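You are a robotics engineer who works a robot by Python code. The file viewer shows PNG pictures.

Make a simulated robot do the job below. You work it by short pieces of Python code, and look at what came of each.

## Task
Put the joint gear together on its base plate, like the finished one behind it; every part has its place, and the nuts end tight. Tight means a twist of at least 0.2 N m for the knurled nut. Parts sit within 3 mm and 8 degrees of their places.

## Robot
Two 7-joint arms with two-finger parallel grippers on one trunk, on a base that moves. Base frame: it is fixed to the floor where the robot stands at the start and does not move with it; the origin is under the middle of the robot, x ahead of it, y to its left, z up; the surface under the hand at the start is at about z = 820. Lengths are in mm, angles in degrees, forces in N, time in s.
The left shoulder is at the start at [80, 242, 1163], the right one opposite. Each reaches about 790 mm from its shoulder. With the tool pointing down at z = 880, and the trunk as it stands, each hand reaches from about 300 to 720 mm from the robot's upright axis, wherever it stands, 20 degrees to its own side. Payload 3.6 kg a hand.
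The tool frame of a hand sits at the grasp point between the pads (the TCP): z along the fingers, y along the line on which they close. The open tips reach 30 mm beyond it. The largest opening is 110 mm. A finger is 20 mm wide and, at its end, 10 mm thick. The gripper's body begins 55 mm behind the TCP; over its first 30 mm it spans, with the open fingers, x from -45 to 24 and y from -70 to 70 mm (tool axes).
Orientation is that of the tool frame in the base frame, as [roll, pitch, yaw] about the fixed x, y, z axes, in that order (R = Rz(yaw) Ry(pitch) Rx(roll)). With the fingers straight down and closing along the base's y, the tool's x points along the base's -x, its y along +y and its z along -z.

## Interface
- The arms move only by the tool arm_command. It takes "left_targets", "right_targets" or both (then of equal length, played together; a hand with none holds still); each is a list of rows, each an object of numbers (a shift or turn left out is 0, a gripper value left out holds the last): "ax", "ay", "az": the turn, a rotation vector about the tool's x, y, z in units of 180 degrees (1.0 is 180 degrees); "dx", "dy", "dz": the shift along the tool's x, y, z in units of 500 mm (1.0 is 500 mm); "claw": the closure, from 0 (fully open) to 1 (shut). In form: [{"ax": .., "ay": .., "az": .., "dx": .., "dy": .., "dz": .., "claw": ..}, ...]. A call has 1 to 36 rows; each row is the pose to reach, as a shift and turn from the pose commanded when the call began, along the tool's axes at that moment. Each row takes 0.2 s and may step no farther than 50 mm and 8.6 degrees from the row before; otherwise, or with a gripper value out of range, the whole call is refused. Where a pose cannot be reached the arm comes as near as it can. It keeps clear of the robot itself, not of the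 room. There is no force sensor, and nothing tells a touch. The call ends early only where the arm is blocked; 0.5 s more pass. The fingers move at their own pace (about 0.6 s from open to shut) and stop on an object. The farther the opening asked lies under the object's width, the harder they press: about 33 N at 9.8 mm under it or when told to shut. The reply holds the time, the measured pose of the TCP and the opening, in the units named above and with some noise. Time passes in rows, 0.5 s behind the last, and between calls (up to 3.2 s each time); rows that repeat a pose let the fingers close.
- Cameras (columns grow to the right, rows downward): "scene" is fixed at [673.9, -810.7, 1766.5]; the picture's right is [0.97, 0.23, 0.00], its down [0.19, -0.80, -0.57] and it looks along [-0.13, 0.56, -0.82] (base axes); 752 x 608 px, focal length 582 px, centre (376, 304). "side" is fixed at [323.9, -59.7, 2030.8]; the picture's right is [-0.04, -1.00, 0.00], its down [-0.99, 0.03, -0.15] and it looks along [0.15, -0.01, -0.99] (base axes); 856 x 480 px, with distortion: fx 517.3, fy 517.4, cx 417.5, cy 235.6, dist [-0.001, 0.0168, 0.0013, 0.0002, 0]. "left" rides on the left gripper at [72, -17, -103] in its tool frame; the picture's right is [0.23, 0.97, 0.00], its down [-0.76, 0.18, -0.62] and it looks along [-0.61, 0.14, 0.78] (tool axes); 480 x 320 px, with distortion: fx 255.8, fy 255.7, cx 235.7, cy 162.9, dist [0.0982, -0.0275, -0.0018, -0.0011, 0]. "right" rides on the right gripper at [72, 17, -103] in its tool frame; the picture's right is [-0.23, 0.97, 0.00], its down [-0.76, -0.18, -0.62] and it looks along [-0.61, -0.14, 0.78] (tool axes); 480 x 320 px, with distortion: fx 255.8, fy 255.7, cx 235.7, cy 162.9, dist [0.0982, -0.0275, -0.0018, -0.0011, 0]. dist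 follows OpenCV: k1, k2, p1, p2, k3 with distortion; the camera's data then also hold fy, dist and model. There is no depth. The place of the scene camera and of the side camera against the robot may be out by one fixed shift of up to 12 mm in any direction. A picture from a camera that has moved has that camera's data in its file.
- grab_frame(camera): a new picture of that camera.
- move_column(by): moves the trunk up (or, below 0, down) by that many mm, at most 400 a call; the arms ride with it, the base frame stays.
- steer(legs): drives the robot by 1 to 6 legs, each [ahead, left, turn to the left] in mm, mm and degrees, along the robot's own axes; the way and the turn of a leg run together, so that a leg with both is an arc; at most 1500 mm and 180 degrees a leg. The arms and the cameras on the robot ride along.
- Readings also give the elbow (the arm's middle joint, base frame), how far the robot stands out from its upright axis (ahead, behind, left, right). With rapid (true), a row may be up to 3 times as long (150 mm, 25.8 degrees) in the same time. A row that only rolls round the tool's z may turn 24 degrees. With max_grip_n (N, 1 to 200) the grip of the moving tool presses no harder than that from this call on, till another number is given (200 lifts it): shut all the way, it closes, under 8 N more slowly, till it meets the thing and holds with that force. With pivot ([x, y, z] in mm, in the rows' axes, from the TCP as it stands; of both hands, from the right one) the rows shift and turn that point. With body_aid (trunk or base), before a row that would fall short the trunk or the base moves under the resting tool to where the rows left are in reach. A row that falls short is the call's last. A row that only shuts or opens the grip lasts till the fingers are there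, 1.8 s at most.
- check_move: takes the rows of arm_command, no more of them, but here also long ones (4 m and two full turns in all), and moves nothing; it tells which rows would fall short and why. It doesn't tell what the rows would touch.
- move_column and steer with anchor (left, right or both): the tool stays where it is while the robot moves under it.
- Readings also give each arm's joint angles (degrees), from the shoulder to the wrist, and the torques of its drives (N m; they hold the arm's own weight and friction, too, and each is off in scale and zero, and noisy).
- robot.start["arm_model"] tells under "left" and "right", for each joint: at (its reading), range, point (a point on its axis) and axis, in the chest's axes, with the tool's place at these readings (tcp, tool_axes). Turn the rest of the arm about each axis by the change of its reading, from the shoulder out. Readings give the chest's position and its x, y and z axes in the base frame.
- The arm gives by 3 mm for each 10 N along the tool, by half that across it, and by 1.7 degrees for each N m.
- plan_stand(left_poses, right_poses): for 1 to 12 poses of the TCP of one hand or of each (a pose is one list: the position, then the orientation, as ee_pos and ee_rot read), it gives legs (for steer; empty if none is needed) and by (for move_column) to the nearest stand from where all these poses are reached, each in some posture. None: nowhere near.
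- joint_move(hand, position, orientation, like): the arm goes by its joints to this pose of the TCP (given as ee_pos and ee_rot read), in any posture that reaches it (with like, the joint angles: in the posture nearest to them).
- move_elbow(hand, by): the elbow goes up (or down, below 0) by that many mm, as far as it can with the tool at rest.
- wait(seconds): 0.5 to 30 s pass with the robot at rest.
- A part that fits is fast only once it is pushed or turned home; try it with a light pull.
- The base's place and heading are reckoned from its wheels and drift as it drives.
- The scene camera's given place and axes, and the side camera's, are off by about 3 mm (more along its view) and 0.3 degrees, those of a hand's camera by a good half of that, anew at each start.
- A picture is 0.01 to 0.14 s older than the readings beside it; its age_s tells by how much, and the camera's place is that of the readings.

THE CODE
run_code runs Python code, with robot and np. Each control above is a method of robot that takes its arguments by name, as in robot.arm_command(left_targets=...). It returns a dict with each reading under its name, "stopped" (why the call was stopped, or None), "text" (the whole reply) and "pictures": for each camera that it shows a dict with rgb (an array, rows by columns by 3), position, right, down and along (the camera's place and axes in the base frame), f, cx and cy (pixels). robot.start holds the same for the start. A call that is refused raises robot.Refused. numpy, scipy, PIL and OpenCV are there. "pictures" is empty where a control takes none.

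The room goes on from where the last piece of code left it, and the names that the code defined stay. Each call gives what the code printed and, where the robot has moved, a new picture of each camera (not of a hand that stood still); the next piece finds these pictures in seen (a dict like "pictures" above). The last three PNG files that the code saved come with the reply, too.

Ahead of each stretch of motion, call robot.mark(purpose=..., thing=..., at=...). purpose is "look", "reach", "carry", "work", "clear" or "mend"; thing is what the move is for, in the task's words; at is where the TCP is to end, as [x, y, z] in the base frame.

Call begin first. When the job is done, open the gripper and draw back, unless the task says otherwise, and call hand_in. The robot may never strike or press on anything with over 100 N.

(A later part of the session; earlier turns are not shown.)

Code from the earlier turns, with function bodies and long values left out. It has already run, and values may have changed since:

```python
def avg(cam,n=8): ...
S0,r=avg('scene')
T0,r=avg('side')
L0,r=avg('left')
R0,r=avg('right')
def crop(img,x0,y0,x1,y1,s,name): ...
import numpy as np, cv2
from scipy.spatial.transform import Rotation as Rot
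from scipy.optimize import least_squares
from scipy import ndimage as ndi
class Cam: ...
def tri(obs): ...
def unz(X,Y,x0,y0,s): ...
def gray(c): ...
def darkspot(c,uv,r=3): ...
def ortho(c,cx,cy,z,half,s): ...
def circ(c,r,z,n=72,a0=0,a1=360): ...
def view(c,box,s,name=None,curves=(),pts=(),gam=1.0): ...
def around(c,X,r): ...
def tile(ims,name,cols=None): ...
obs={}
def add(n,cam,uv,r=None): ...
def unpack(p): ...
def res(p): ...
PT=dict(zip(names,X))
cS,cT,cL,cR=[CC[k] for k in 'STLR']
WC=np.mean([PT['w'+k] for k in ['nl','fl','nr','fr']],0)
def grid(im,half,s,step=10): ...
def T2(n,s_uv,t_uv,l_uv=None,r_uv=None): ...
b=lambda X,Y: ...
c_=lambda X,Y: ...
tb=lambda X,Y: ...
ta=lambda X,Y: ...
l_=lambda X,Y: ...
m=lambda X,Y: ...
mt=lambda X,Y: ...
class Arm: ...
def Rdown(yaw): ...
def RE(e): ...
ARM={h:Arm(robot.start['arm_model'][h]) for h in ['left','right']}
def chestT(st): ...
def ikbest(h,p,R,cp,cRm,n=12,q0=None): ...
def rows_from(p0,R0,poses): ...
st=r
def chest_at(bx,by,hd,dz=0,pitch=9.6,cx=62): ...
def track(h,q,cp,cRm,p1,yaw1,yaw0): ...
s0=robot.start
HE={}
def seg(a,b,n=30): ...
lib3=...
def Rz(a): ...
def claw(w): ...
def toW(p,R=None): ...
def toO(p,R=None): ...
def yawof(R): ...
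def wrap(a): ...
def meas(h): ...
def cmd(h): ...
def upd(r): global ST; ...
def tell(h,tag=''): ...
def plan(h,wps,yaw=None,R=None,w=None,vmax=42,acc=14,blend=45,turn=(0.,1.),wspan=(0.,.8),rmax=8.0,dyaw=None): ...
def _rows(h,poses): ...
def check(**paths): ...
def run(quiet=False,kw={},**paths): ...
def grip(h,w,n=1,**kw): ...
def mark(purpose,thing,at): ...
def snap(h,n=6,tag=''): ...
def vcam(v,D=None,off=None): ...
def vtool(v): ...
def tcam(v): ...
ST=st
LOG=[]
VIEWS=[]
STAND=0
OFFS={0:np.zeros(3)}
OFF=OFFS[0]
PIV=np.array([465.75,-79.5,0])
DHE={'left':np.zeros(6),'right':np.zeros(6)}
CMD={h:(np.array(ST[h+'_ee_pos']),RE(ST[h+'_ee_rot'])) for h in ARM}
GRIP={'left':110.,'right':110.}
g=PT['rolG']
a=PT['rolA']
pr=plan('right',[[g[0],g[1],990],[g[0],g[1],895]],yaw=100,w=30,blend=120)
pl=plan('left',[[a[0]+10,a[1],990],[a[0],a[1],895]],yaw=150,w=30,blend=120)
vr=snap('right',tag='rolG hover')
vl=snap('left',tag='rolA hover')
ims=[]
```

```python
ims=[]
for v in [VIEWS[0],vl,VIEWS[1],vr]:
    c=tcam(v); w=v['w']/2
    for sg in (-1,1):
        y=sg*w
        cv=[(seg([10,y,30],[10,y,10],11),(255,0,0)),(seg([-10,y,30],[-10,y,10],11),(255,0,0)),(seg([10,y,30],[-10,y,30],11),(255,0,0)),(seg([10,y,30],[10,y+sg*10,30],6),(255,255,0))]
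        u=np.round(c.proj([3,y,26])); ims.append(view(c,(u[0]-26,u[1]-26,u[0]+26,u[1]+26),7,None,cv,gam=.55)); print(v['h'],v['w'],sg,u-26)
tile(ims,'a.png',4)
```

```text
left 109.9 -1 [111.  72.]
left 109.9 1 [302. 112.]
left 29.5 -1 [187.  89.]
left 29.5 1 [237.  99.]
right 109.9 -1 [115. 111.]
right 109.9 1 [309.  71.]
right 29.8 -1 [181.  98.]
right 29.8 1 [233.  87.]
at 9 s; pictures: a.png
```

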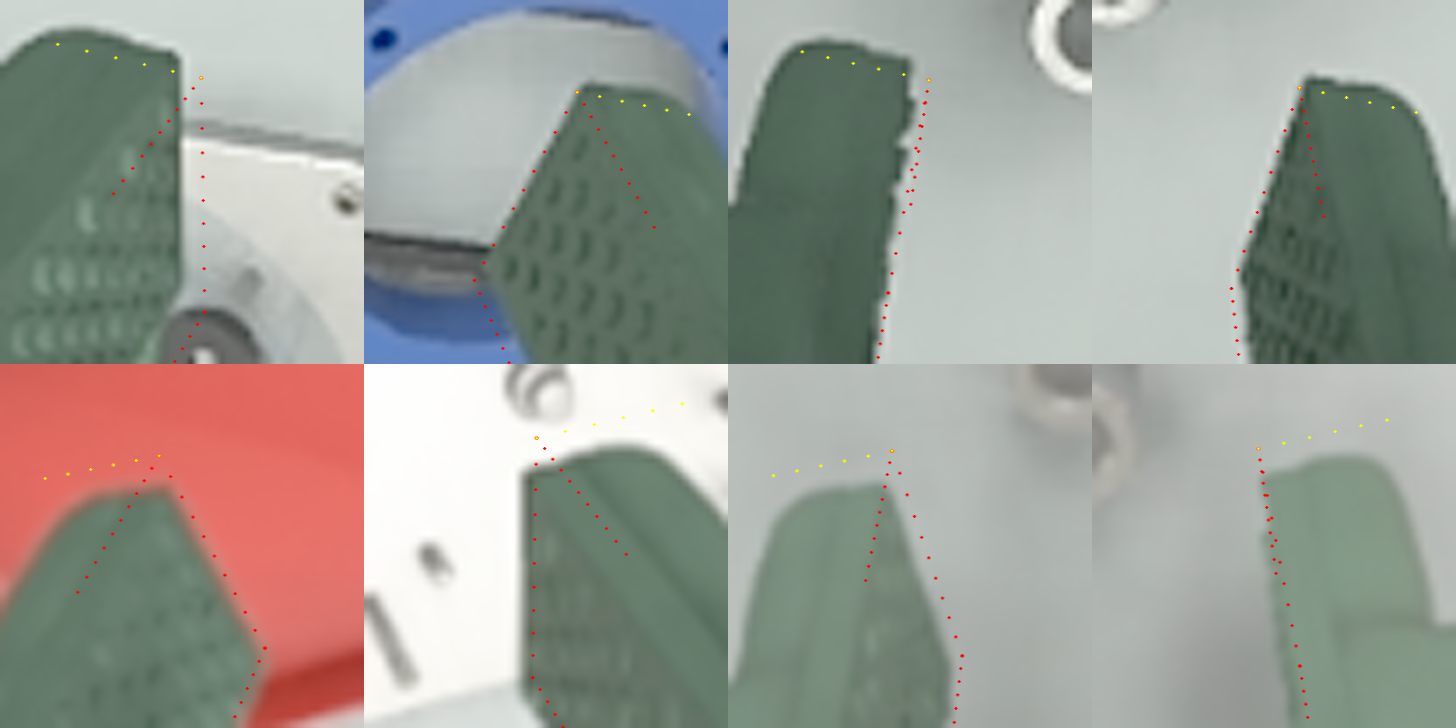

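```python
lib4=r'''
def edges(c,X,k=3.,pol=0,Xn=None,minq=4.):
    """edge points near the projected curve X (ordered 3D points; Xn: points nudged outward). pol=+1: brighter outward"""
    u=c.proj(X); n=c.proj(Xn)-u; t=np.gradient(u,axis=0); nn=np.stack([t[:,1],-t[:,0]],1); nn/=np.linalg.norm(nn,axis=1)[:,None]+1e-12
    nn*=np.sign((nn*n).sum(1))[:,None]
    s=np.arange(-k-.5,k+.51,.25); Q=(u[:,None]+nn[:,None]*s[None,:,None]).astype(np.float32)
    I=np.stack([ndi.map_coordinates(c.f32[...,j],[Q[...,1],Q[...,0]],order=1,mode='nearest') for j in range(3)],-1)
    G=ndi.gaussian_filter1d(I,2.2,axis=1,order=1)*4
    if callable(pol): g=pol(G)
    else: g=np.linalg.norm(G,axis=-1)/1.73 if pol==0 else pol*G.mean(-1)
    i=np.argmax(g[:,2:-2],1)+2; r=np.arange(len(u)); a,b,d=g[r,i-1],g[r,i],g[r,i+1]
    off=np.clip(.5*(a-d)/np.minimum(a-2*b+d,-1e-6),-1,1); e=u+nn*(s[i]+off*.25)[:,None]
    H,W=c.f32.shape[:2]
    ok=(b>minq)&(b>=a)&(b>=d)&(e[:,0]>1)&(e[:,0]<W-2)&(e[:,1]>3)&(e[:,1]<H-2)
    return e,nn,np.where(ok,np.sqrt(np.minimum(np.maximum(b,0),25)/25),0)
def fitm(cams,model,p0,sig=None,ks=(4,2.5,1.5),vis=None,ret=False,fs=.35):
    """model(p)-> list of (X,Xn,pol); cams: list of cameras"""
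    p=np.array(p0,float); p0=p.copy(); sig=np.full(len(p),50.) if sig is None else np.array(sig,float)
    for k in ks:
        E=[]
        for ci,c in enumerate(cams):
            for j,(X,Xn,pol) in enumerate(model(p)):
                e,nn,w=edges(c,X,k,pol,Xn)
                if vis is not None: w=w*vis(c,X,j)
                E.append((ci,j,e,nn,w))
        def res(q):
            M=model(q); return np.concatenate([((cams[ci].proj(M[j][0])-e)*nn).sum(1)*w for ci,j,e,nn,w in E]+[(q-p0)/sig*.5])
        s=least_squares(res,p,loss='cauchy',f_scale=max(fs,k/5)); p=s.x
    r=res(p)[:-len(p)]; w=np.concatenate([x[4] for x in E]); 
    info=dict(n=int((w>0).sum()),mad=float(np.median(np.abs(r[w>0]/w[w>0]))) if (w>0).any() else 9,E=E)
    return (p,info) if ret else p
def cc(c,r,z,pol=0,a0=0,a1=355,n=None):
    n=n or max(12,int(abs(a1-a0)/360*max(36,r*6))); return (circ(c,r,z,n,a0,a1),circ(c,r+.1,z,n,a0,a1),pol)
def azim(c,X): return np.degrees(np.arctan2(c.p[1]-X[1],c.p[0]-X[0]))
def FING(v,X,extra=1.0):
    """True where world points X are not hidden by fingers or gripper body in view v"""
    c=tcam(v); p,R=vtool(v); Y=(X-p)@R; w=v['w']/2; ok=np.ones(len(Y),bool)
    for t in np.linspace(.25,.995,90):
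        Q=c.p+(Y-c.p)*t; ay=np.abs(Q[:,1])-w; th=np.where(Q[:,2]>11,10,np.where(Q[:,2]>-15,16,20))
        ok&=~((np.abs(Q[:,0])<10+extra)&(Q[:,2]<30+extra)&(ay>-extra*.5)&(ay<th+extra))
        ok&=~((Q[:,2]<-53)&(Q[:,0]<26)&(np.abs(Q[:,1])<72))
    return ok
FIX={}
def BA(sig_view=.25,verbose=True):
    global cS,cT,FG
    names=sorted(set(obs)|{n for v in VIEWS for n in v['obs']}); ix={n:i for i,n in enumerate(names)}
    VV=[v for v in VIEWS if v['obs'] or v.get('fobs')]; stands=sorted(s for s in OFFS if s>0)
    x0=np.r_[FIX.get('p',np.zeros(15)),DHE['left'],DHE['right'],FG,*[OFFS[s] for s in stands]]; nb=len(x0)
    x0=np.r_[x0,np.array([PT[n] for n in names]).ravel()]; nv=len(x0); x0=np.r_[x0,np.concatenate([v.get('dv',np.zeros(3)) for v in VV])]
    raw=[Cam(v['d']) for v in VV]; rS,rT=Cam(S0),Cam(T0)
    def res(x,rep=False):
        F={'S':rS.adj(x[:3]+x[3:6],x[6:9]),'T':rT.adj(x[:3]+x[9:12],x[12:15])}; D={'left':x[15:21],'right':x[21:27]}; fg=x[27:30]
        O={0:np.zeros(3)}; O.update({s:x[30+3*i:33+3*i] for i,s in enumerate(stands)}); X=x[nb:nv].reshape(-1,3)
        r=[x[:3]/7,x[3:6]/4,x[6:9]/.25,x[9:12]/4,x[12:15]/.25,(fg-[10,0,30])/[1,1,.4],x[30:nb]/20,x[nv:]/sig_view]
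        for h in D: r+=[D[h][:3]/1.5,D[h][3:]/.2]
        for n,o in obs.items():
            for k in 'ST':
                if k in o: r.append((F[k].proj(X[ix[n]])-o[k])/.3)
        for j,(v,c) in enumerate(zip(VV,raw)):
            d=D[v['h']]; dR=Rot.from_rotvec(np.radians(d[3:])).as_matrix(); o=O[v['stand']]; Q=Rz(o[2]); p0_,R0_=c.p,c.R
            if v['obs']:
                c.p=Q@(p0_+R0_@d[:3]-PIV)+PIV+[o[0],o[1],0]+x[nv+3*j:nv+3*j+3]; c.R=Q@R0_@dR
                e=c.proj(X[[ix[n] for n in v['obs']]])-np.array([q[:2] for q in v['obs'].values()])
                r.append((e/np.array([q[2] for q in v['obs'].values()])[:,None]).ravel())
                if rep: print(v['id'],v['h'][0],v['tag'],'dv',x[nv+3*j:nv+3*j+3].round(2),'rms %.2f'%np.sqrt((e**2).mean()),{n:q.round(1).tolist() for n,q in zip(v['obs'],e) if np.abs(q).max()>.7})
            if v.get('fobs'):
                t,Rm=HE[v['h']]; c.p=t+Rm@d[:3]; c.R=Rm@dR
                e=np.array([c.proj([sx*fg[0],sy*(v['w']/2+fg[1]),fg[2]])-uv for sx,sy,uv in v['fobs']]); r.append(e.ravel()/.5)
            c.p,c.R=p0_,R0_
        for grp in SAMEZ:
            z=np.array([X[ix[n],2] for n in grp if n in ix])
            if len(z)>1: r.append((z-z.mean())/.05)
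        for f in CONS: r.append(np.ravel(f(lambda n:X[ix[n]],ix)))
        r.append((x[nb:nv]-x0[nb:nv])/30)
        return np.concatenate(r)
    s=least_squares(res,x0,loss='soft_l1',max_nfev=25); x=s.x
    FIX['p']=x[:15]; DHE['left']=x[15:21]; DHE['right']=x[21:27]; FG=x[27:30]
    for i,sd in enumerate(stands): OFFS[sd][:]=x[30+3*i:33+3*i]
    for n in names: PT[n]=x[nb+3*ix[n]:nb+3*ix[n]+3]
    for j,v in enumerate(VV): v['dv']=x[nv+3*j:nv+3*j+3]
    cS=rS.adj(x[:3]+x[3:6],x[6:9]); cT=rT.adj(x[:3]+x[9:12],x[12:15])
    if verbose: res(x,True)
    C=np.linalg.inv(s.jac.T@s.jac); sd=np.sqrt(np.diag(C))
    for h,i in [('left',15),('right',21)]:
        t,Rm=HE[h]; print(h,'cam in tool',t+Rm@DHE[h][:3],'rot',DHE[h][3:],'sd',sd[i:i+6])
    print('fingers',FG,'stands',OFFS,'cost %.1f'%s.cost)
'''
open('lib4.py','w').write(lib4); exec(lib4)
FG=np.array([10.,0,30]); CONS=[]
U=lambda X,Y,o:unz(X,Y,o[0],o[1],7)
VIEWS[0]['fobs']=[(1,-1,U(180,56,(111,72))),(-1,-1,U(181,290,(111,72))),(1,1,U(220,85,(302,112))),(-1,1,U(120,262,(302,112)))]
vl['fobs']=[(1,-1,U(185,62,(187,89))),(1,1,U(213,77,(237,99))),(-1,1,U(148,268,(237,99)))]
VIEWS[1]['fobs']=[(1,-1,U(168,123,(115,111))),(-1,-1,U(264,304,(115,111))),(1,1,U(159,109,(309,71))),(-1,1,U(157,328,(309,71)))]
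vr['fobs']=[(1,-1,U(158,120,(181,98))),(-1,-1,U(225,304,(181,98))),(1,1,U(168,112,(233,87)))]
obs['c0'].pop('R',None)
for n,o in obs.items():
    if 'L' in o: VIEWS[0]['obs'][n]=(*o['L'],.3)
    if 'R' in o: VIEWS[1]['obs'][n]=(*o['R'],.3)
for n,su,tu,lu in [('rolA',b(132,483),tb(717,993),None),('rolB',b(551,604),tb(774,561),l_(579,262)),('rolC',b(715,612),tb(748,417),l_(579,413)),('rolD',b(808,678),tb(806,322),l_(510,481)),('rolE',c_(691,722),ta(959,597),None),('rolF',c_(396,710),ta(1045,877),None),('rolG',unz(170,180,225,475,11),ta(1040,1181),None),('nutA',b(261,178),tb(231,1004),None),('nutB',b(830,500),tb(572,347),l_(730,515)),('nutC',b(1064,619),tb(671,122),l_(601,659)),('nutD',c_(256,759),ta(1124,998),None)]:
    obs[n]={'S':su,'T':tu}
    if lu is not None: VIEWS[0]['obs'][n]=(*lu,.35)
SAMEZ=[[a+b_ for a in 'wm' for b_ in ['nl','fl','nr','fr']],['c0','c1','c2','c3'],['b0','b1','b2','b3'],['rol'+k for k in 'ABCDEFG'],['nut'+k for k in 'ABCD']]
def fit_tube(v,uv,zt,ro,ri,H,free=True,ks=(3,2,1.5)):
    c=vcam(v); X=c.onz(np.array(uv,float),zt) if len(uv)==2 else np.array(uv); az=azim(c,X)
    def M(p): return [cc(p,p[3],zt,1),cc(p,p[2],zt,0,az+90,az+270),cc(p,p[2],zt-p[4],0,az-75,az+75)]
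    p,i=fitm([c],M,[X[0],X[1],ro,ri,H],[20,20]+([2,2,3] if free else [.02,.02,.02]),ks,ret=True,vis=lambda c,X,j:FING(v,X))
    return p,i,[m[0] for m in M(p)]
ims=[]
for v,n,uv,zt,ro,ri,H in [(vl,'rolA',(239.2,92.8),833.5,6.5,4,15),(vr,'rolG',(230,98.5),833.5,6.5,4,15),(vr,'rolF',(407,105.5),833.5,6.5,4,15),(vr,'nutD',(324,142),828.5,12,3,9)]:
    p,i,cv=fit_tube(v,uv,zt,ro,ri,H); c=vcam(v); print(n,p,i['n'],i['mad']); v['obs'][n]=(*c.proj([p[0],p[1],zt]),.25)
    ims.append(view(c,around(c,[p[0],p[1],zt-5],24),7,None,cv,gam=.7))
tile(ims,'a.png')
vl['obs']['wnl']=(*darkspot(vcam(vl),(142.2,157.7),6),.6)
BA(); print({n:PT[n].round(1).tolist() for n in ['rolA','rolG','rolF','nutD','wnl','c0','b0']})
```

```text
Traceback (most recent call last):
  File "code20", line 111, in <module>
    p,i,cv=fit_tube(v,uv,zt,ro,ri,H); c=vcam(v); print(n,p,i['n'],i['mad']); v['obs'][n]=(*c.proj([p[0],p[1],zt]),.25)
           ~~~~~~~~^^^^^^^^^^^^^^^^^
  File "code20", line 107, in fit_tube
    p,i=fitm([c],M,[X[0],X[1],ro,ri,H],[20,20]+([2,2,3] if free else [.02,.02,.02]),ks,ret=True,vis=lambda c,X,j:FING(v,X))
        ~~~~^^^^^^^^^^^^^^^^^^^^^^^^^^^^^^^^^^^^^^^^^^^^^^^^^^^^^^^^^^^^^^^^^^^^^^^^^^^^^^^^^^^^^^^^^^^^^^^^^^^^^^^^^^^^^^^
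ValueError: operands could not be broadcast together with shapes (18,2) (19,2)
at 9 s; pictures: none, as the robot has not moved
```

```python
def cc(c,r,z,pol=0,a0=0,a1=355,n=None):
    n=n or max(12,int(round(abs(a1-a0)/7.5))); return (circ(c,r,z,n,a0,a1),circ(c,r+.1,z,n,a0,a1),pol)
ims=[]
for v,n,uv,zt,ro,ri,H in [(vl,'rolA',(239.2,92.8),833.5,6.5,4,15),(vr,'rolG',(230,98.5),833.5,6.5,4,15),(vr,'rolF',(407,105.5),833.5,6.5,4,15),(vr,'nutD',(324,142),828.5,12,3,9)]:
    p,i,cv=fit_tube(v,uv,zt,ro,ri,H); c=vcam(v); print(n,p,i['n'],i['mad']); v['obs'][n]=(*c.proj([p[0],p[1],zt]),.25)
    ims.append(view(c,around(c,[p[0],p[1],zt-5],24),7,None,cv,gam=.7))
tile(ims,'a.png')
vl['obs']['wnl']=(*darkspot(vcam(vl),(142.2,157.7),6),.6)
BA(); print({n:PT[n].round(1).tolist() for n in ['rolA','rolG','rolF','nutD','wnl','c0','b0']})
```

```text
rolA [352.04  82.06   4.12   4.09  25.17] 91 0.09761704162833061
rolG [ 399.42 -586.49    6.61    3.6    15.64] 85 0.17471901838671117
rolF [ 517.81 -600.55    6.71    3.16   16.32] 91 0.1104741345811324
nutD [ 470.24 -629.91   11.71    3.08    9.17] 76 0.0500597008784707
0 l start dv [-0.04 -0.07 -0.03] rms 0.17 {}
1 r start dv [0.   0.02 0.02] rms 0.07 {}
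2 r rolG hover dv [ 0.63 -0.67  0.05] rms 0.12 {}
3 l rolA hover dv [-0.15 -0.18 -0.02] rms 0.19 {}
left cam in tool [  70.79  -16.12 -102.87] rot [ 0.18 -0.11 -0.2 ] sd [0.32 0.42 0.74 0.11 0.1  0.09]
right cam in tool [  73.36   18.28 -102.4 ] rot [0.   0.07 0.22] sd [0.34 0.39 0.86 0.09 0.11 0.09]
fingers [ 9.46  0.54 30.02] stands {0: array([0., 0., 0.])} cost 42.3
{'rolA': [353.6, 81.5, 833.0], 'rolG': [400.8, -585.3, 833.0], 'rolF': [520.1, -599.9, 833.0], 'nutD': [471.9, -629.0, 828.4], 'wnl': [385.6, -11.2, 829.1], 'c0': [746.4, -268.6, 822.9], 'b0': [578.2, 343.2, 850.3]}
at 9 s; pictures: a.png
```

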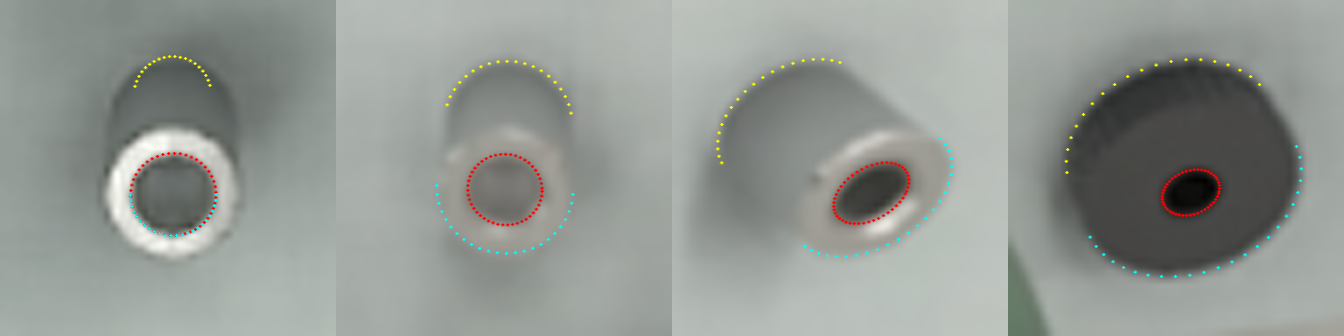

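```python
def sync(h):
    c=Cam(robot.grab_frame(camera=h)['pictures'][h]); R=c.R@HE[h][1].T
    CMD[h]=(np.array(ST[h+'_ee_pos'],float),R)
def refine_mount():
    for h in ARM:
        V=[v for v in VIEWS if v['h']==h]; Rm=Rot.from_matrix([v['ee'][1].T@Cam(v['d']).R for v in V]).mean().as_matrix()
        t=np.array([(Cam(v['d']).R@Rm.T).T@(Cam(v['d']).p-v['ee'][0]) for v in V]); HE[h]=(t.mean(0),Rm)
refine_mount()
for h in ARM: sync(h)
G=vcam(vr).onz(vr['obs']['rolG'][:2],833.3); A_=vcam(vl).onz(vl['obs']['rolA'][:2],833.3); print(G,A_)
ZG=853.0
pr=plan('right',[[G[0],G[1],872],[G[0],G[1],ZG]],yaw=100,vmax=16,acc=8); pl=plan('left',[[A_[0],A_[1],872],[A_[0],A_[1],ZG]],yaw=150,vmax=16,acc=8)
mark('reach','rollers (one for each hand)',[G[0],G[1],ZG])
run(right=pr,left=pl)
vr2=snap('right',tag='rolG low'); vl2=snap('left',tag='rolA low')
ims=[]
for v,X in [(vr2,G),(vl2,A_)]:
    c=vcam(v); ims.append(view(c,around(c,X,45),7,None,[circ(X,6.7,833.3,24),circ(X,6.7,818.5,24)],gam=.7))
tile(ims,'a.png')
```

```text
[ 400.   -584.41  833.3 ] [353.67  81.73 833.3 ]
 r p [ 399. -584.  854.] yaw 100.0 p-cmd [-1.    0.41  1.  ] rot-cmd [ 0.13 -0.18 -0.  ] w 29.8 q [  92   85 -104   84 -111   80 -124] t7 -0.12
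 l p [353.7  82.7 852.4] yaw 150.1 p-cmd [ 0.03  0.97 -0.6 ] rot-cmd [ 0.26 -0.15  0.1 ] w 29.5 q [  90   28 -105  123  100  -95   96] t7 0.08
at 10 s; pictures: scene, right, left, side, a.png
```

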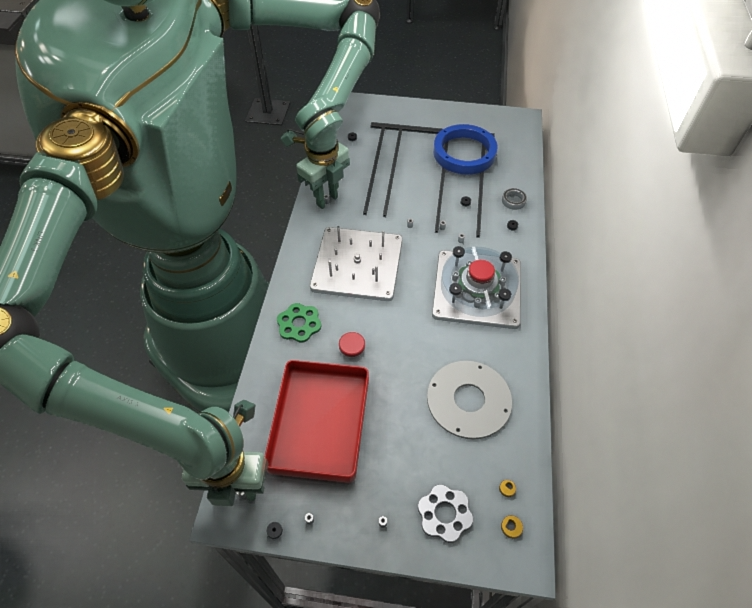

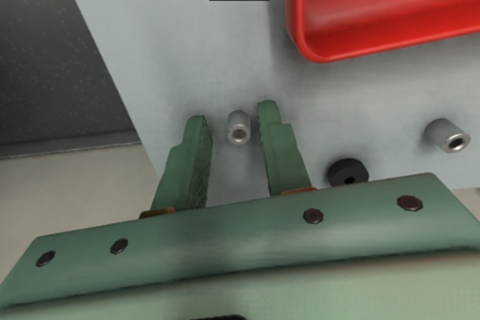

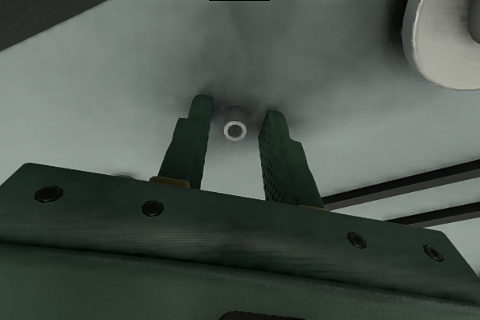

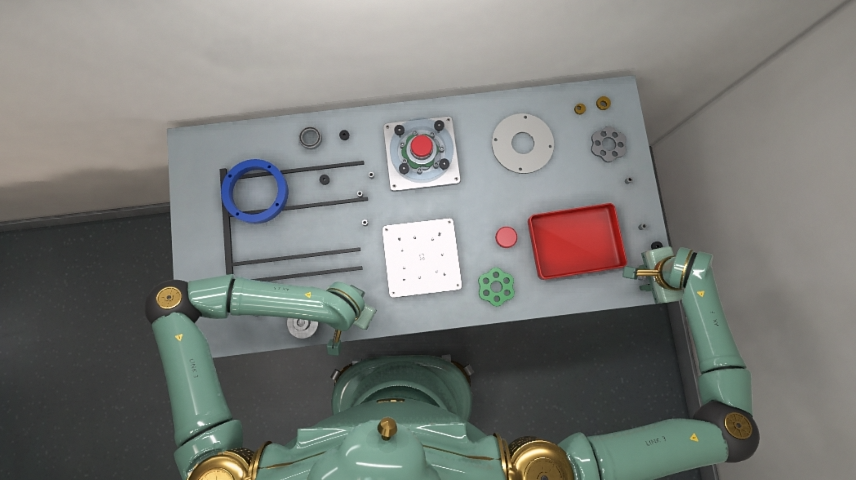

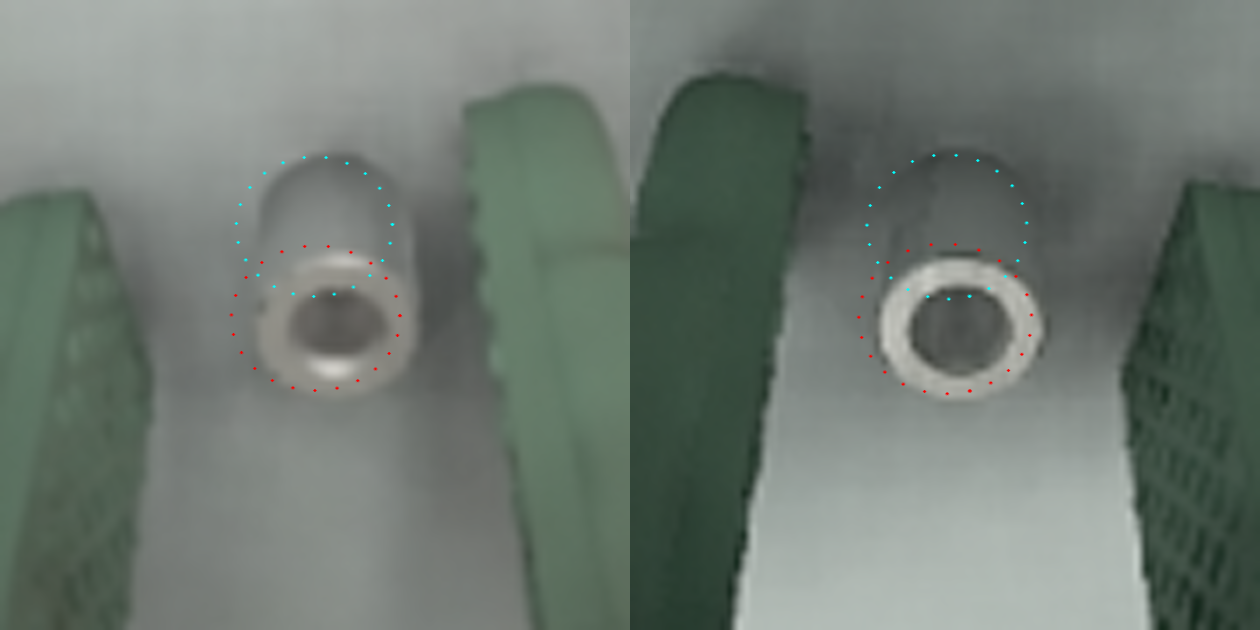

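```python
vr3=snap('right',tag='rolG low2'); vl3=snap('left',tag='rolA low2')
def fit_bore(v,X,zt,ri=4.0,ks=(3,2,1.5)):
    c=vcam(v); M=lambda p:[cc(p,p[2],zt,1)]
    p,i=fitm([c],M,[X[0],X[1],ri],[20,20,1],ks,ret=True); return p,i
for v,X in [(vr,G),(vr2,G+[1.5,0,0]),(vr3,G+[1.5,0,0]),(vl,A_),(vl2,A_+[.7,.7,0]),(vl3,A_+[.7,.7,0])]:
    p,i=fit_bore(v,X,833.3); print(v['tag'],p,round(i['mad'],2),'px',vcam(v).proj([p[0],p[1],833.3]),'tool',vtool(v)[0],v['d']['age_s'])
print(ST['text'])
```

```text
rolG hover [ 399.98 -584.41    3.63] 0.19 px [229.6   97.65] tool [ 403.93 -585.54  896.04] 0.046
rolG low [ 401.65 -584.82    3.42] 0.18 px [238.59 133.74] tool [ 399.67 -584.11  852.41] 0.042
rolG low2 [ 401.64 -584.82    3.42] 0.17 px [238.58 133.73] tool [ 399.67 -584.11  852.41] 0.042
rolA hover [353.68  81.73   4.08] 0.06 px [239.26  93.38] tool [354.22  80.3  895.75] 0.048
rolA low [354.88  82.59   4.09] 0.08 px [234.69 130.85] tool [353.83  83.98 851.79] 0.043
rolA low2 [354.88  82.59   4.09] 0.09 px [234.69 130.85] tool [353.83  83.98 851.79] 0.043
clock: 10.2
left_ee_pos: [353.7, 82.7, 852.4]
left_ee_rot: [179.7, 0.0, 150.1]
left_gripper_width: 29.5
left_joint angles: [89.5, 28.0, -104.7, 122.6, 100.2, -94.7, 96.2]
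left_joint torques: [11.01, -0.23, 6.21, 2.8, -0.05, -0.03, 0.08]
left_elbow: [363.0, 361.1, 1107.6]
right_ee_pos: [399.0, -584.0, 854.0]
right_ee_rot: [179.8, -0.1, 100.0]
right_gripper_width: 29.8
right_joint angles: [92.1, 85.4, -104.5, 84.5, -111.1, 80.3, -124.1]
right_joint torques: [8.77, 0.85, 6.27, -0.18, -0.01, 0.0, -0.12]
right_elbow: [131.2, -550.2, 1148.3]
left joints allow a turn about the tool's z of: [270.0, -80.0]
right joints allow a turn about the tool's z of: [290.0, -40.0]
trunk travel left (down, up): [-280.0, 483.0]
robot x, y, heading: [-2.0, -0.9, -0.2]
stands out: [458.0, 270.0, 428.0, 642.0]
chest position: [60.5, -0.7, 1168.1]
chest axes: [[0.9862, 0.0, -0.1658], [0.0, 1.0, 0.0001], [0.1658, -0.0001, 0.9862]]
at 10 s; pictures: none, as the robot has not moved
```

```python
for v in VIEWS:
    c=Cam(v['d']); p,R=v['ee']; print(v['h'],v['tag'],R.T@(c.p-p),np.degrees(Rot.from_matrix((R@HE[v['h']][1]).T@c.R).as_rotvec()))
print(HE['left'][0],HE['right'][0])
print({k:(v['position'] if 'position' in v else None) for k,v in ST['pictures'].items()}); print({k:v['position'] for k,v in seen.items()})
print(vr3['d']['position'],vl3['d']['position'])
for i in range(3):
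    r=robot.wait(seconds=.5); upd(r)
    print(r['clock'],r['right_ee_pos'],r['left_ee_pos'],[robot.grab_frame(camera=h)['pictures'][h]['position'] for h in ['right','left']])
vr4=snap('right',tag='rolG low3'); vl4=snap('left',tag='rolA low3')
for v,X in [(vr4,G+[1.5,0,0]),(vl4,A_+[.7,.7,0])]:
    p,i=fit_bore(v,X,833.3); print(v['tag'],p,round(i['mad'],2),'px',vcam(v).proj([p[0],p[1],833.3]),'tool',vtool(v)[0],v['d']['age_s'])
```

```text
left start [  72.91  -17.29 -103.2 ] [-0.04 -0.02 -0.11]
right start [  70.72   17.6  -101.62] [ 0.03  0.05 -0.03]
right rolG hover [  71.27   15.73 -102.43] [-0.03 -0.05  0.03]
left rolA hover [  71.26  -17.42 -101.21] [0.04 0.02 0.11]
right rolG low [  70.83   17.17 -100.42] [-0.02  0.06  0.14]
left rolA low [  72.51  -16.6  -101.59] [ 0.    0.2  -0.21]
right rolG low2 [  70.83   17.17 -100.42] [-0.02  0.06  0.14]
left rolA low2 [  72.51  -16.6  -101.59] [ 0.    0.2  -0.21]
[  72.09  -17.36 -102.21] [  70.99   16.67 -102.03]
{}
{'scene': array([ 673.9, -810.7, 1766.5]), 'right': array([ 403.3, -511.5,  954.6]), 'left': array([282.3, 104. , 953.9]), 'side': array([ 323.9,  -59.7, 2030.8])}
[ 403.3 -511.5  954.6] [282.3 104.  953.9]
10.7 [399.2, -584.0, 854.2] [353.7, 82.7, 852.5] [array([ 403.4, -511.5,  954.7]), array([282.3, 104. , 953.9])]
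11.2 [399.1, -584.1, 854.2] [353.8, 82.7, 852.6] [array([ 403.4, -511.6,  954.7]), array([282.4, 104. , 954. ])]
11.7 [399.1, -584.1, 854.1] [353.8, 82.7, 852.5] [array([ 403.3, -511.6,  954.7]), array([282.4, 104. , 954. ])]
rolG low3 [ 401.64 -584.83    3.46] 0.19 px [238.47 133.46] tool [ 399.72 -584.23  852.53] 0.033
rolA low3 [354.93  82.51   4.1 ] 0.08 px [234.5  130.54] tool [353.99  83.97 851.94] 0.035
at 12 s; pictures: scene, side
```

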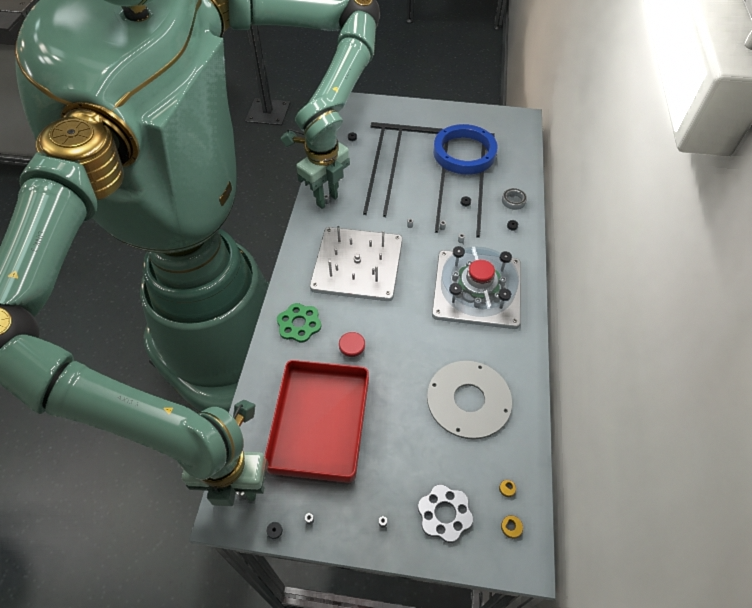

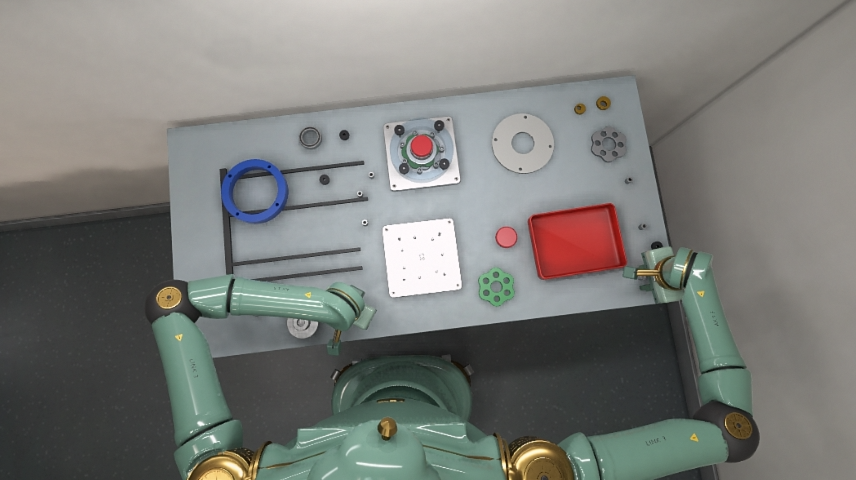

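```python
mark('reach','rollers (one for each hand)',[G[0],G[1],ZG])
run(right=[(*cmd('right'),1.0)],left=[(*cmd('left'),1.0)])
vr5=snap('right',tag='rolG held'); vl5=snap('left',tag='rolA held')
ims=[]
for v in [vr5,vl5]:
    c=tcam(v); ims.append(view(c,around(c,[0,0,25],40),8,None,[circ([0,0],6.7,20,24),circ([0,0],6.7,34.5,24)],gam=.7))
    print(v['h'],vtool(v)[0],v['ee'][0])
tile(ims,'a.png')
```

```text
r p [ 400.2 -584.5  852.6] yaw 100.0 p-cmd [ 0.2  -0.09 -0.4 ] rot-cmd [ 0.13 -0.18 -0.  ] w 11.4 q [  92   85 -104   84 -111   80 -124] t7 -0.08
 l p [353.4  81.3 852. ] yaw 150.0 p-cmd [-0.27 -0.43 -1.  ] rot-cmd [ 0.31 -0.06 -0.  ] w 11.5 q [  90   28 -105  123  100  -95   96] t7 0.1
right [ 399.17 -583.69  853.07] [ 400.2 -584.5  852.6]
left [353.59  83.1  851.95] [353.4  81.3 852. ]
at 13 s; pictures: scene, right, left, side, a.png
```

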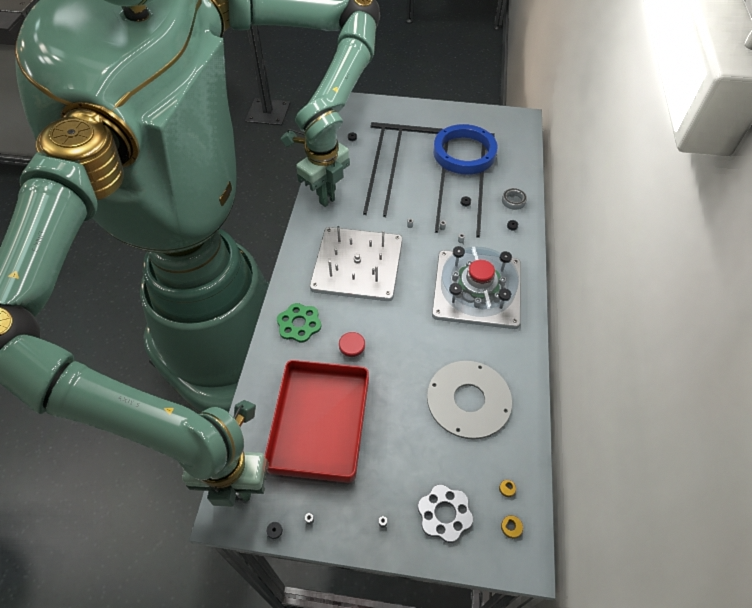

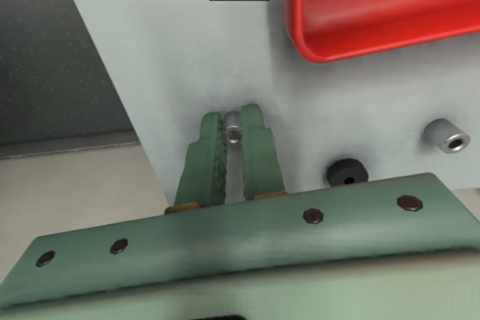

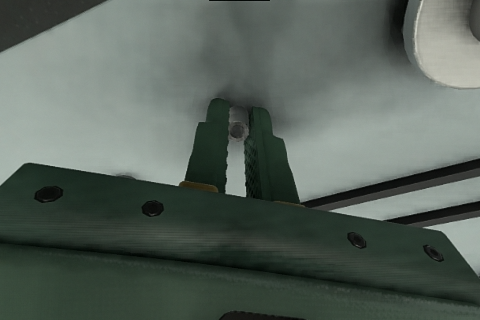

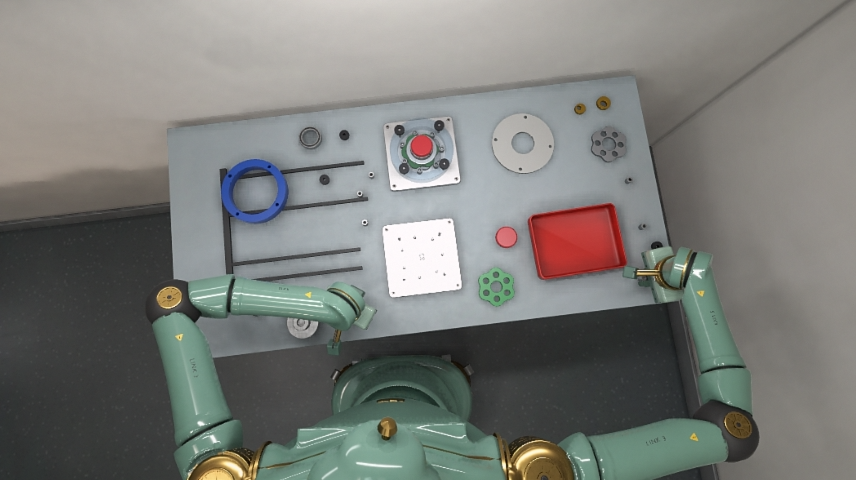

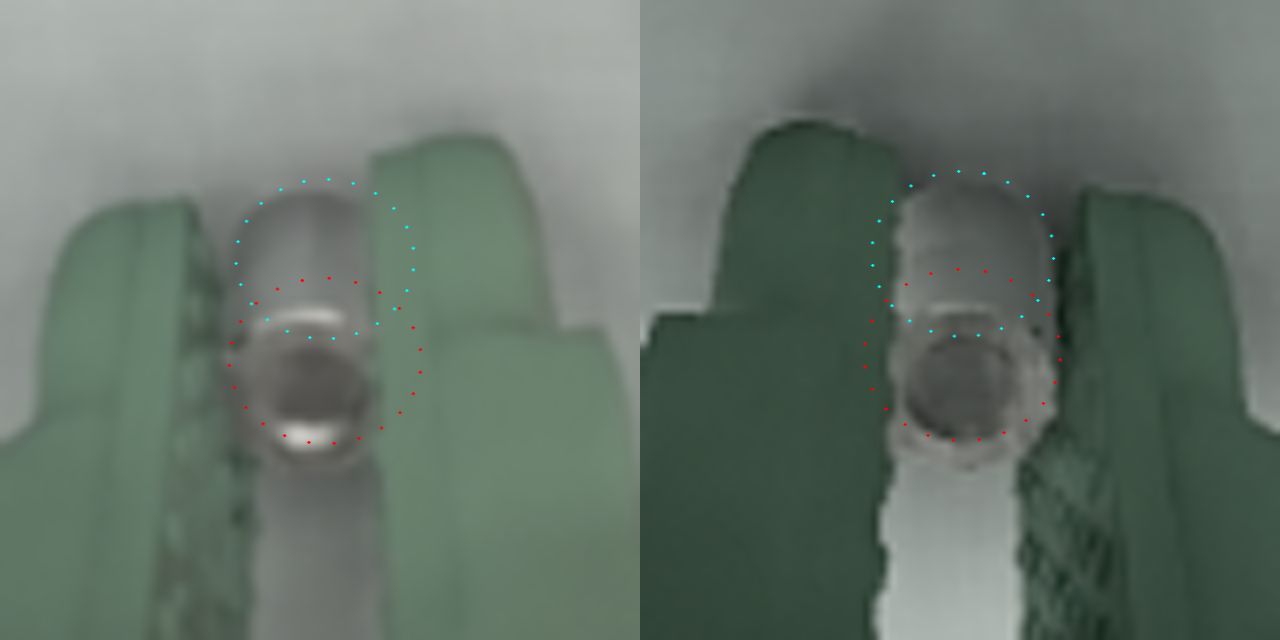

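```python
TH0=-85.15
def pin(k,r=48.): a=np.radians(TH0+k*360/7); return WC[:2]+r*np.array([np.cos(a),np.sin(a)])
HIST={'left':[],'right':[]}
def note_pose(h,v=None):
    c=Cam(robot.grab_frame(camera=h)['pictures'][h]); R=c.R@HE[h][1].T
    HIST[h].append([CMD[h],(np.array(ST[h+'_ee_pos']),RE(ST[h+'_ee_rot'])),(c.p-R@HE[h][0],R)])
for h in ARM: note_pose(h)
q=pin(6); print(q)
p=plan('right',[[G[0],G[1],945],[q[0],q[1],945],[q[0],q[1],915]],yaw=66,blend=50,turn=(.1,.9))
mark('carry','roller',[q[0],q[1],863])
run(right=p); note_pose('right')
v6=snap('right',tag='plate high'); c=vcam(v6); print(vtool(v6)[0])
cv=[circ(pin(k),2.5,z,12) for k in range(7) for z in (830,)]+[circ(pin(k),2.5,z,12) for k in range(7) for z in (845,)]
view(c,(60,0,480,220),3.4,'a.png',[(x,(255,0,0)) for x in cv])
```

```text
[ 430.88 -112.5 ]
 r p [ 426.3 -110.5  913.9] yaw 66.3 p-cmd [-4.58  2.   -1.1 ] rot-cmd [-0.04 -0.09  0.3 ] w 11.4 q [  95   34  -96  114 -129  101  -16] t7 -0.12
[ 427.87 -111.66  914.2 ]
a.png origin 60 0 scale 3.4
at 16 s; pictures: scene, right, side, a.png
```

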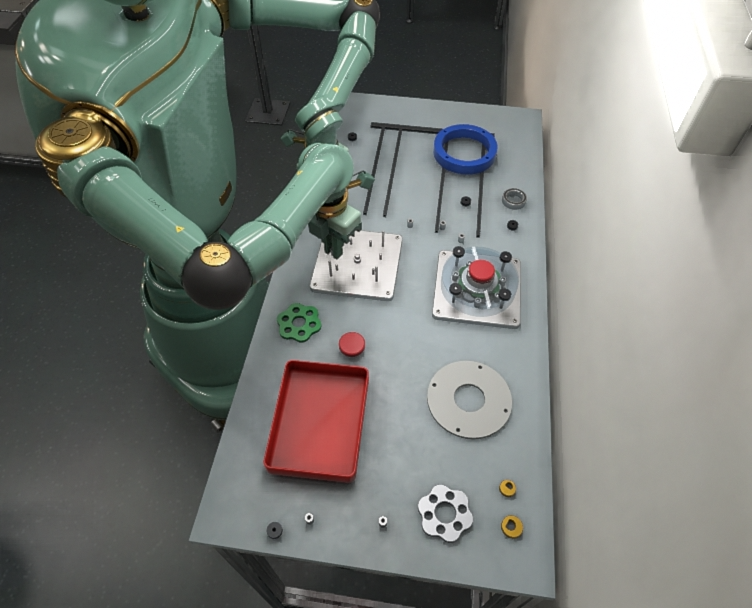

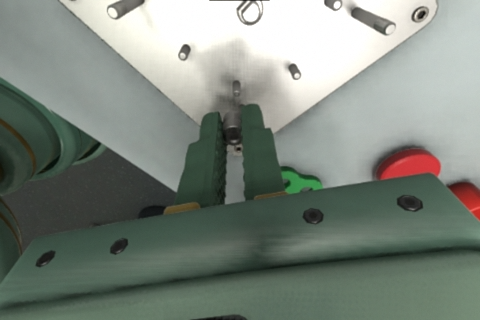

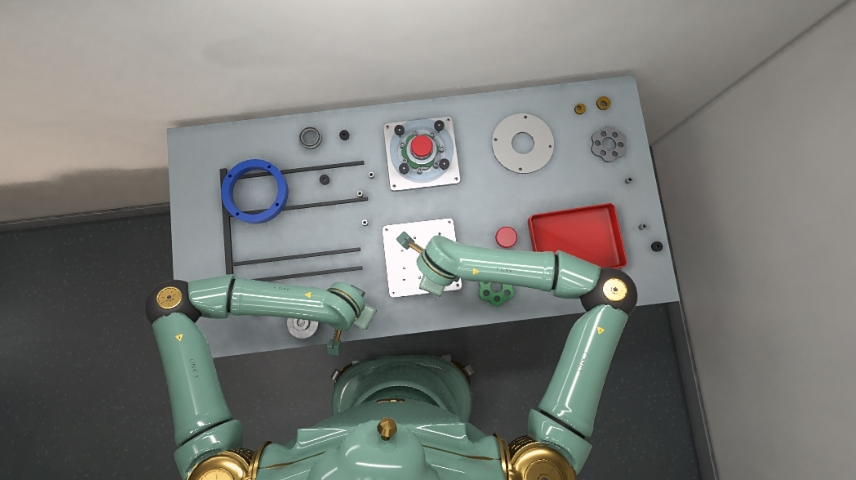

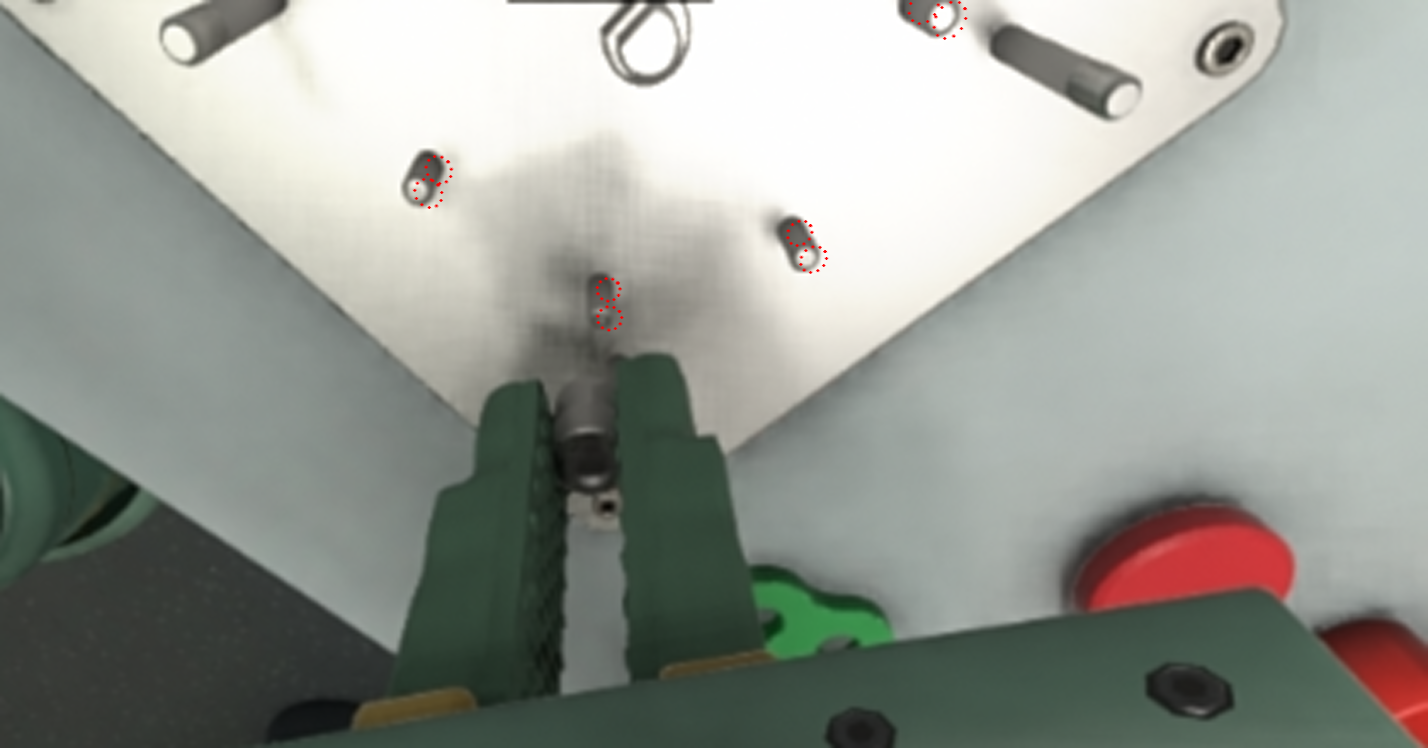

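```python
lib5=r'''
def pinxy(k): a=np.radians(TH0+k*360/7); return WC[:2]+GE['Rp']*np.array([np.cos(a),np.sin(a)])
def studxy(k): a=np.radians(TH0+45+k*90); return WC[:2]+GE['Rs']*np.array([np.cos(a),np.sin(a)])
def screwxy(k): a=np.radians(TH0+45+k*90); return WC[:2]+GE['Rh']*np.array([np.cos(a),np.sin(a)])
def cyl(c0,xy,r,z0,z1,ch,pol=1,base=True,top=True,face=None,n=14,sides=True):
    """outline of an upright cylinder as seen from camera c0"""
    az=azim(c0,xy); out=[]
    if base: out.append(cc(xy,r,z0,pol,az-75,az+75,n))
    if top: out.append(cc(xy,r,z1-ch,pol,az+105,az+255,n))
    if sides:
        d=np.hypot(*(c0.p[:2]-xy)); b=np.degrees(np.arccos(min(r/d,1)))
        for sg in (1,-1):
            a=np.radians(az+sg*b); e=np.array([np.cos(a),np.sin(a),0]); X=seg([*xy,z0+1],[*xy,z1-ch-1],max(6,int((1)*n*.7)))+e*r
            out.append((X,X+e*.1,pol))
    if face is not None: out.append(cc(xy,r-ch,z1,face,0,345,n+6))
    return out
def occl(c,X,solids):
    ok=np.ones(len(X),bool); D=X-c.p
    for xy,r,z0,z1 in solids:
        a=c.p[:2]-xy; A=(D[:,:2]**2).sum(1)+1e-12; t0=(z1-c.p[2])/D[:,2]; t1=np.minimum((z0-c.p[2])/D[:,2],.985)
        t=np.clip(-(D[:,:2]@a)/A,t0,np.maximum(t1,t0)); d=np.linalg.norm(a+D[:,:2]*t[:,None],axis=1)
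        own=np.abs(np.linalg.norm(X[:,:2]-xy,axis=1))<r+.5
        ok&=~((d<r+1)&(t1>t0)&~own)
    return ok
def platemodel(c0,b):
    M=[]; z=GE['z']
    for k in range(7):
        if k in DONE: M+=[cc(pinxy(k),GE['rf']+b[2],z+GE['hr'],POLR,0,345,24)]+cyl(c0,pinxy(k),GE['rr']+b[3],z,z+GE['hr'],.6,1,base=ROLBASE,top=ROLBASE,sides=ROLBASE)
        else: M+=cyl(c0,pinxy(k),GE['rp']+b[0],z,z+GE['hp'],GE['cp'],1)
    for k in range(4): M+=cyl(c0,studxy(k),GE['rs']+b[0],z,z+GE['hs'],GE['cp'],1,top=False)+[cc(studxy(k),GE['rs']-GE['cp']+b[1],z+GE['hs'],-1,0,345,20)]
    if SCREWS:
        for k in range(4): M+=[cc(screwxy(k),GE['rh']+b[0],z,1,0,345,24)]
    return M
def solids():
    z=GE['z']; return [(pinxy(k),GE['rr'] if k in DONE else 3,z,z+15) for k in range(7)]+[(studxy(k),3,z,z+GE['hs']) for k in range(4)]+list(EXTRA)
def movecam(c,q):
    o=Cam.__new__(Cam); o.__dict__.update(c.__dict__); Q=Rot.from_rotvec(np.radians(q[3:6])).as_matrix(); o.p=c.p+q[:3]; o.R=Q@c.R; return o
def inimg(c,X):
    u=c.proj(X); d=(X-c.p)@c.R; return (u[:,0]>3)&(u[:,0]<476)&(u[:,1]>5)&(u[:,1]<316)&(d[:,2]>20)&(np.hypot(d[:,0],d[:,1])<1.25*d[:,2])
def pnp(v,model=None,held=(),sp=1.0,sr=.15,q0=None,ks=(4,2.5,1.5),show=None,nb=4,sol=None,box=(0,0,480,220),scale=3):
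    model=model or platemodel; c0=vcam(v); x=np.zeros(6+nb); 
    if q0 is not None: x[:6]=q0
    sg=np.r_[[sp]*3,[sr]*3,[.3]*nb]; pt,Rt=vtool(v); sol=solids() if sol is None else sol
    hs=[((pt+Rt@[hx,hy,0])[:2],r,pt[2]-zb,pt[2]-zt) for hx,hy,r,zt,zb in held]
    for k in ks:
        c=movecam(c0,x); E=[]
        for j,(X,Xn,pol) in enumerate(model(c0,x[6:])):
            ok=inimg(c,X)
            if not ok.any(): continue
            Xr=(X-c.p)@c.R@c0.R.T+c0.p
            ok&=FING(v,Xr,1.5)&occl(c,X,sol)&occl(c0,Xr,[(a,r,z0,z1) for a,r,z0,z1 in hs]) if not hs else FING(v,Xr,1.5)&occl(c,X,sol)&heldvis(c0,Xr,hs)
            if not ok.any(): continue
            e,nn,w=edges(c,X,k,pol,Xn); E.append((j,e,nn,w*ok))
        def res(y):
            c=movecam(c0,y); M=model(c0,y[6:])
            return np.concatenate([((c.proj(M[j][0])-e)*nn).sum(1)*w for j,e,nn,w in E]+[y/sg*.6])
        s=least_squares(res,x,loss='cauchy',f_scale=max(.35,k/5)); x=s.x
    c=movecam(c0,x); w=np.concatenate([e[3] for e in E]); r=res(x)[:len(w)]
    Q=c.R@c0.R.T; v['cam']=c; v['tool']=(c.p+Q@(pt-c0.p),Q@Rt); v['E']=E; v['x']=x
    sd=np.sqrt(np.diag(np.linalg.inv(s.jac.T@s.jac)))*.6
    print('pnp',v['tag'],'dcam',x[:6],'b',x[6:],'n',int((w>0).sum()),'mad %.2f'%np.median(np.abs(r[w>0]/w[w>0])),'sd',sd[:3],'TCP',v['tool'][0],'yaw %.2f'%yawof(v['tool'][1]),'tilt',np.degrees(v['tool'][1][:2,2]))
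    if show:
        M=model(c0,x[6:]); view(c,box,scale,show,[(M[j][0][w>0],(255,0,0)) for j,e,nn,w in E if (w>0).any()])
    return c
def heldvis(c,X,hs):
    ok=np.ones(len(X),bool); D=X-c.p
    for xy,r,z0,z1 in hs:
        a=c.p[:2]-xy; A=(D[:,:2]**2).sum(1)+1e-12; t0=(z1-c.p[2])/D[:,2]; t1=np.minimum((z0-c.p[2])/D[:,2],1)
        t=np.clip(-(D[:,:2]@a)/A,t0,np.maximum(t1,t0)); ok&=~((np.linalg.norm(a+D[:,:2]*t[:,None],axis=1)<r+1)&(t0<1))
    return ok
'''
open('lib5.py','w').write(lib5); exec(lib5)
GE=dict(z=829.5,Rp=48.,Rs=66.,Rh=74*2**.5,rp=3.,hp=15.,cp=.8,rs=3.,hs=44.,rh=5.,rr=6.6,hr=15.,rf=4.)
DONE=set(); EXTRA=[]; SCREWS=True; ROLBASE=True; POLR=1
c=pnp(v6,held=[(0,0,7,18,35)],sp=2,sr=.2,ks=(5,3,2,1.5),show='a.png',box=(60,0,480,170),scale=3.4)
ims=[view(c,around(c,[*xy,z],r),9,None,[(m[0],(255,0,0)) for m in platemodel(vcam(v6),v6['x'][6:])]) for xy,z,r in [(pinxy(5),837,18),(pinxy(0),837,18),(pinxy(6),837,18),(screwxy(0),830,18)]]
tile(ims,'b.png'); view(c,(220,0,280,35),16,'c.png')
```

```text
pnp plate high dcam [ 1.11 -0.59 -2.14 -0.34  0.08  0.11] b [-0.09 -0.3   0.    0.  ] n 267 mad 0.17 sd [0.45 0.46 0.22] TCP [ 428.95 -112.95  912.49] yaw 66.34 tilt [ 0.05 -0.57]
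a.png origin 60 0 scale 3.4
c.png origin 220 0 scale 16
at 16 s; pictures: a.png, b.png, c.png
```

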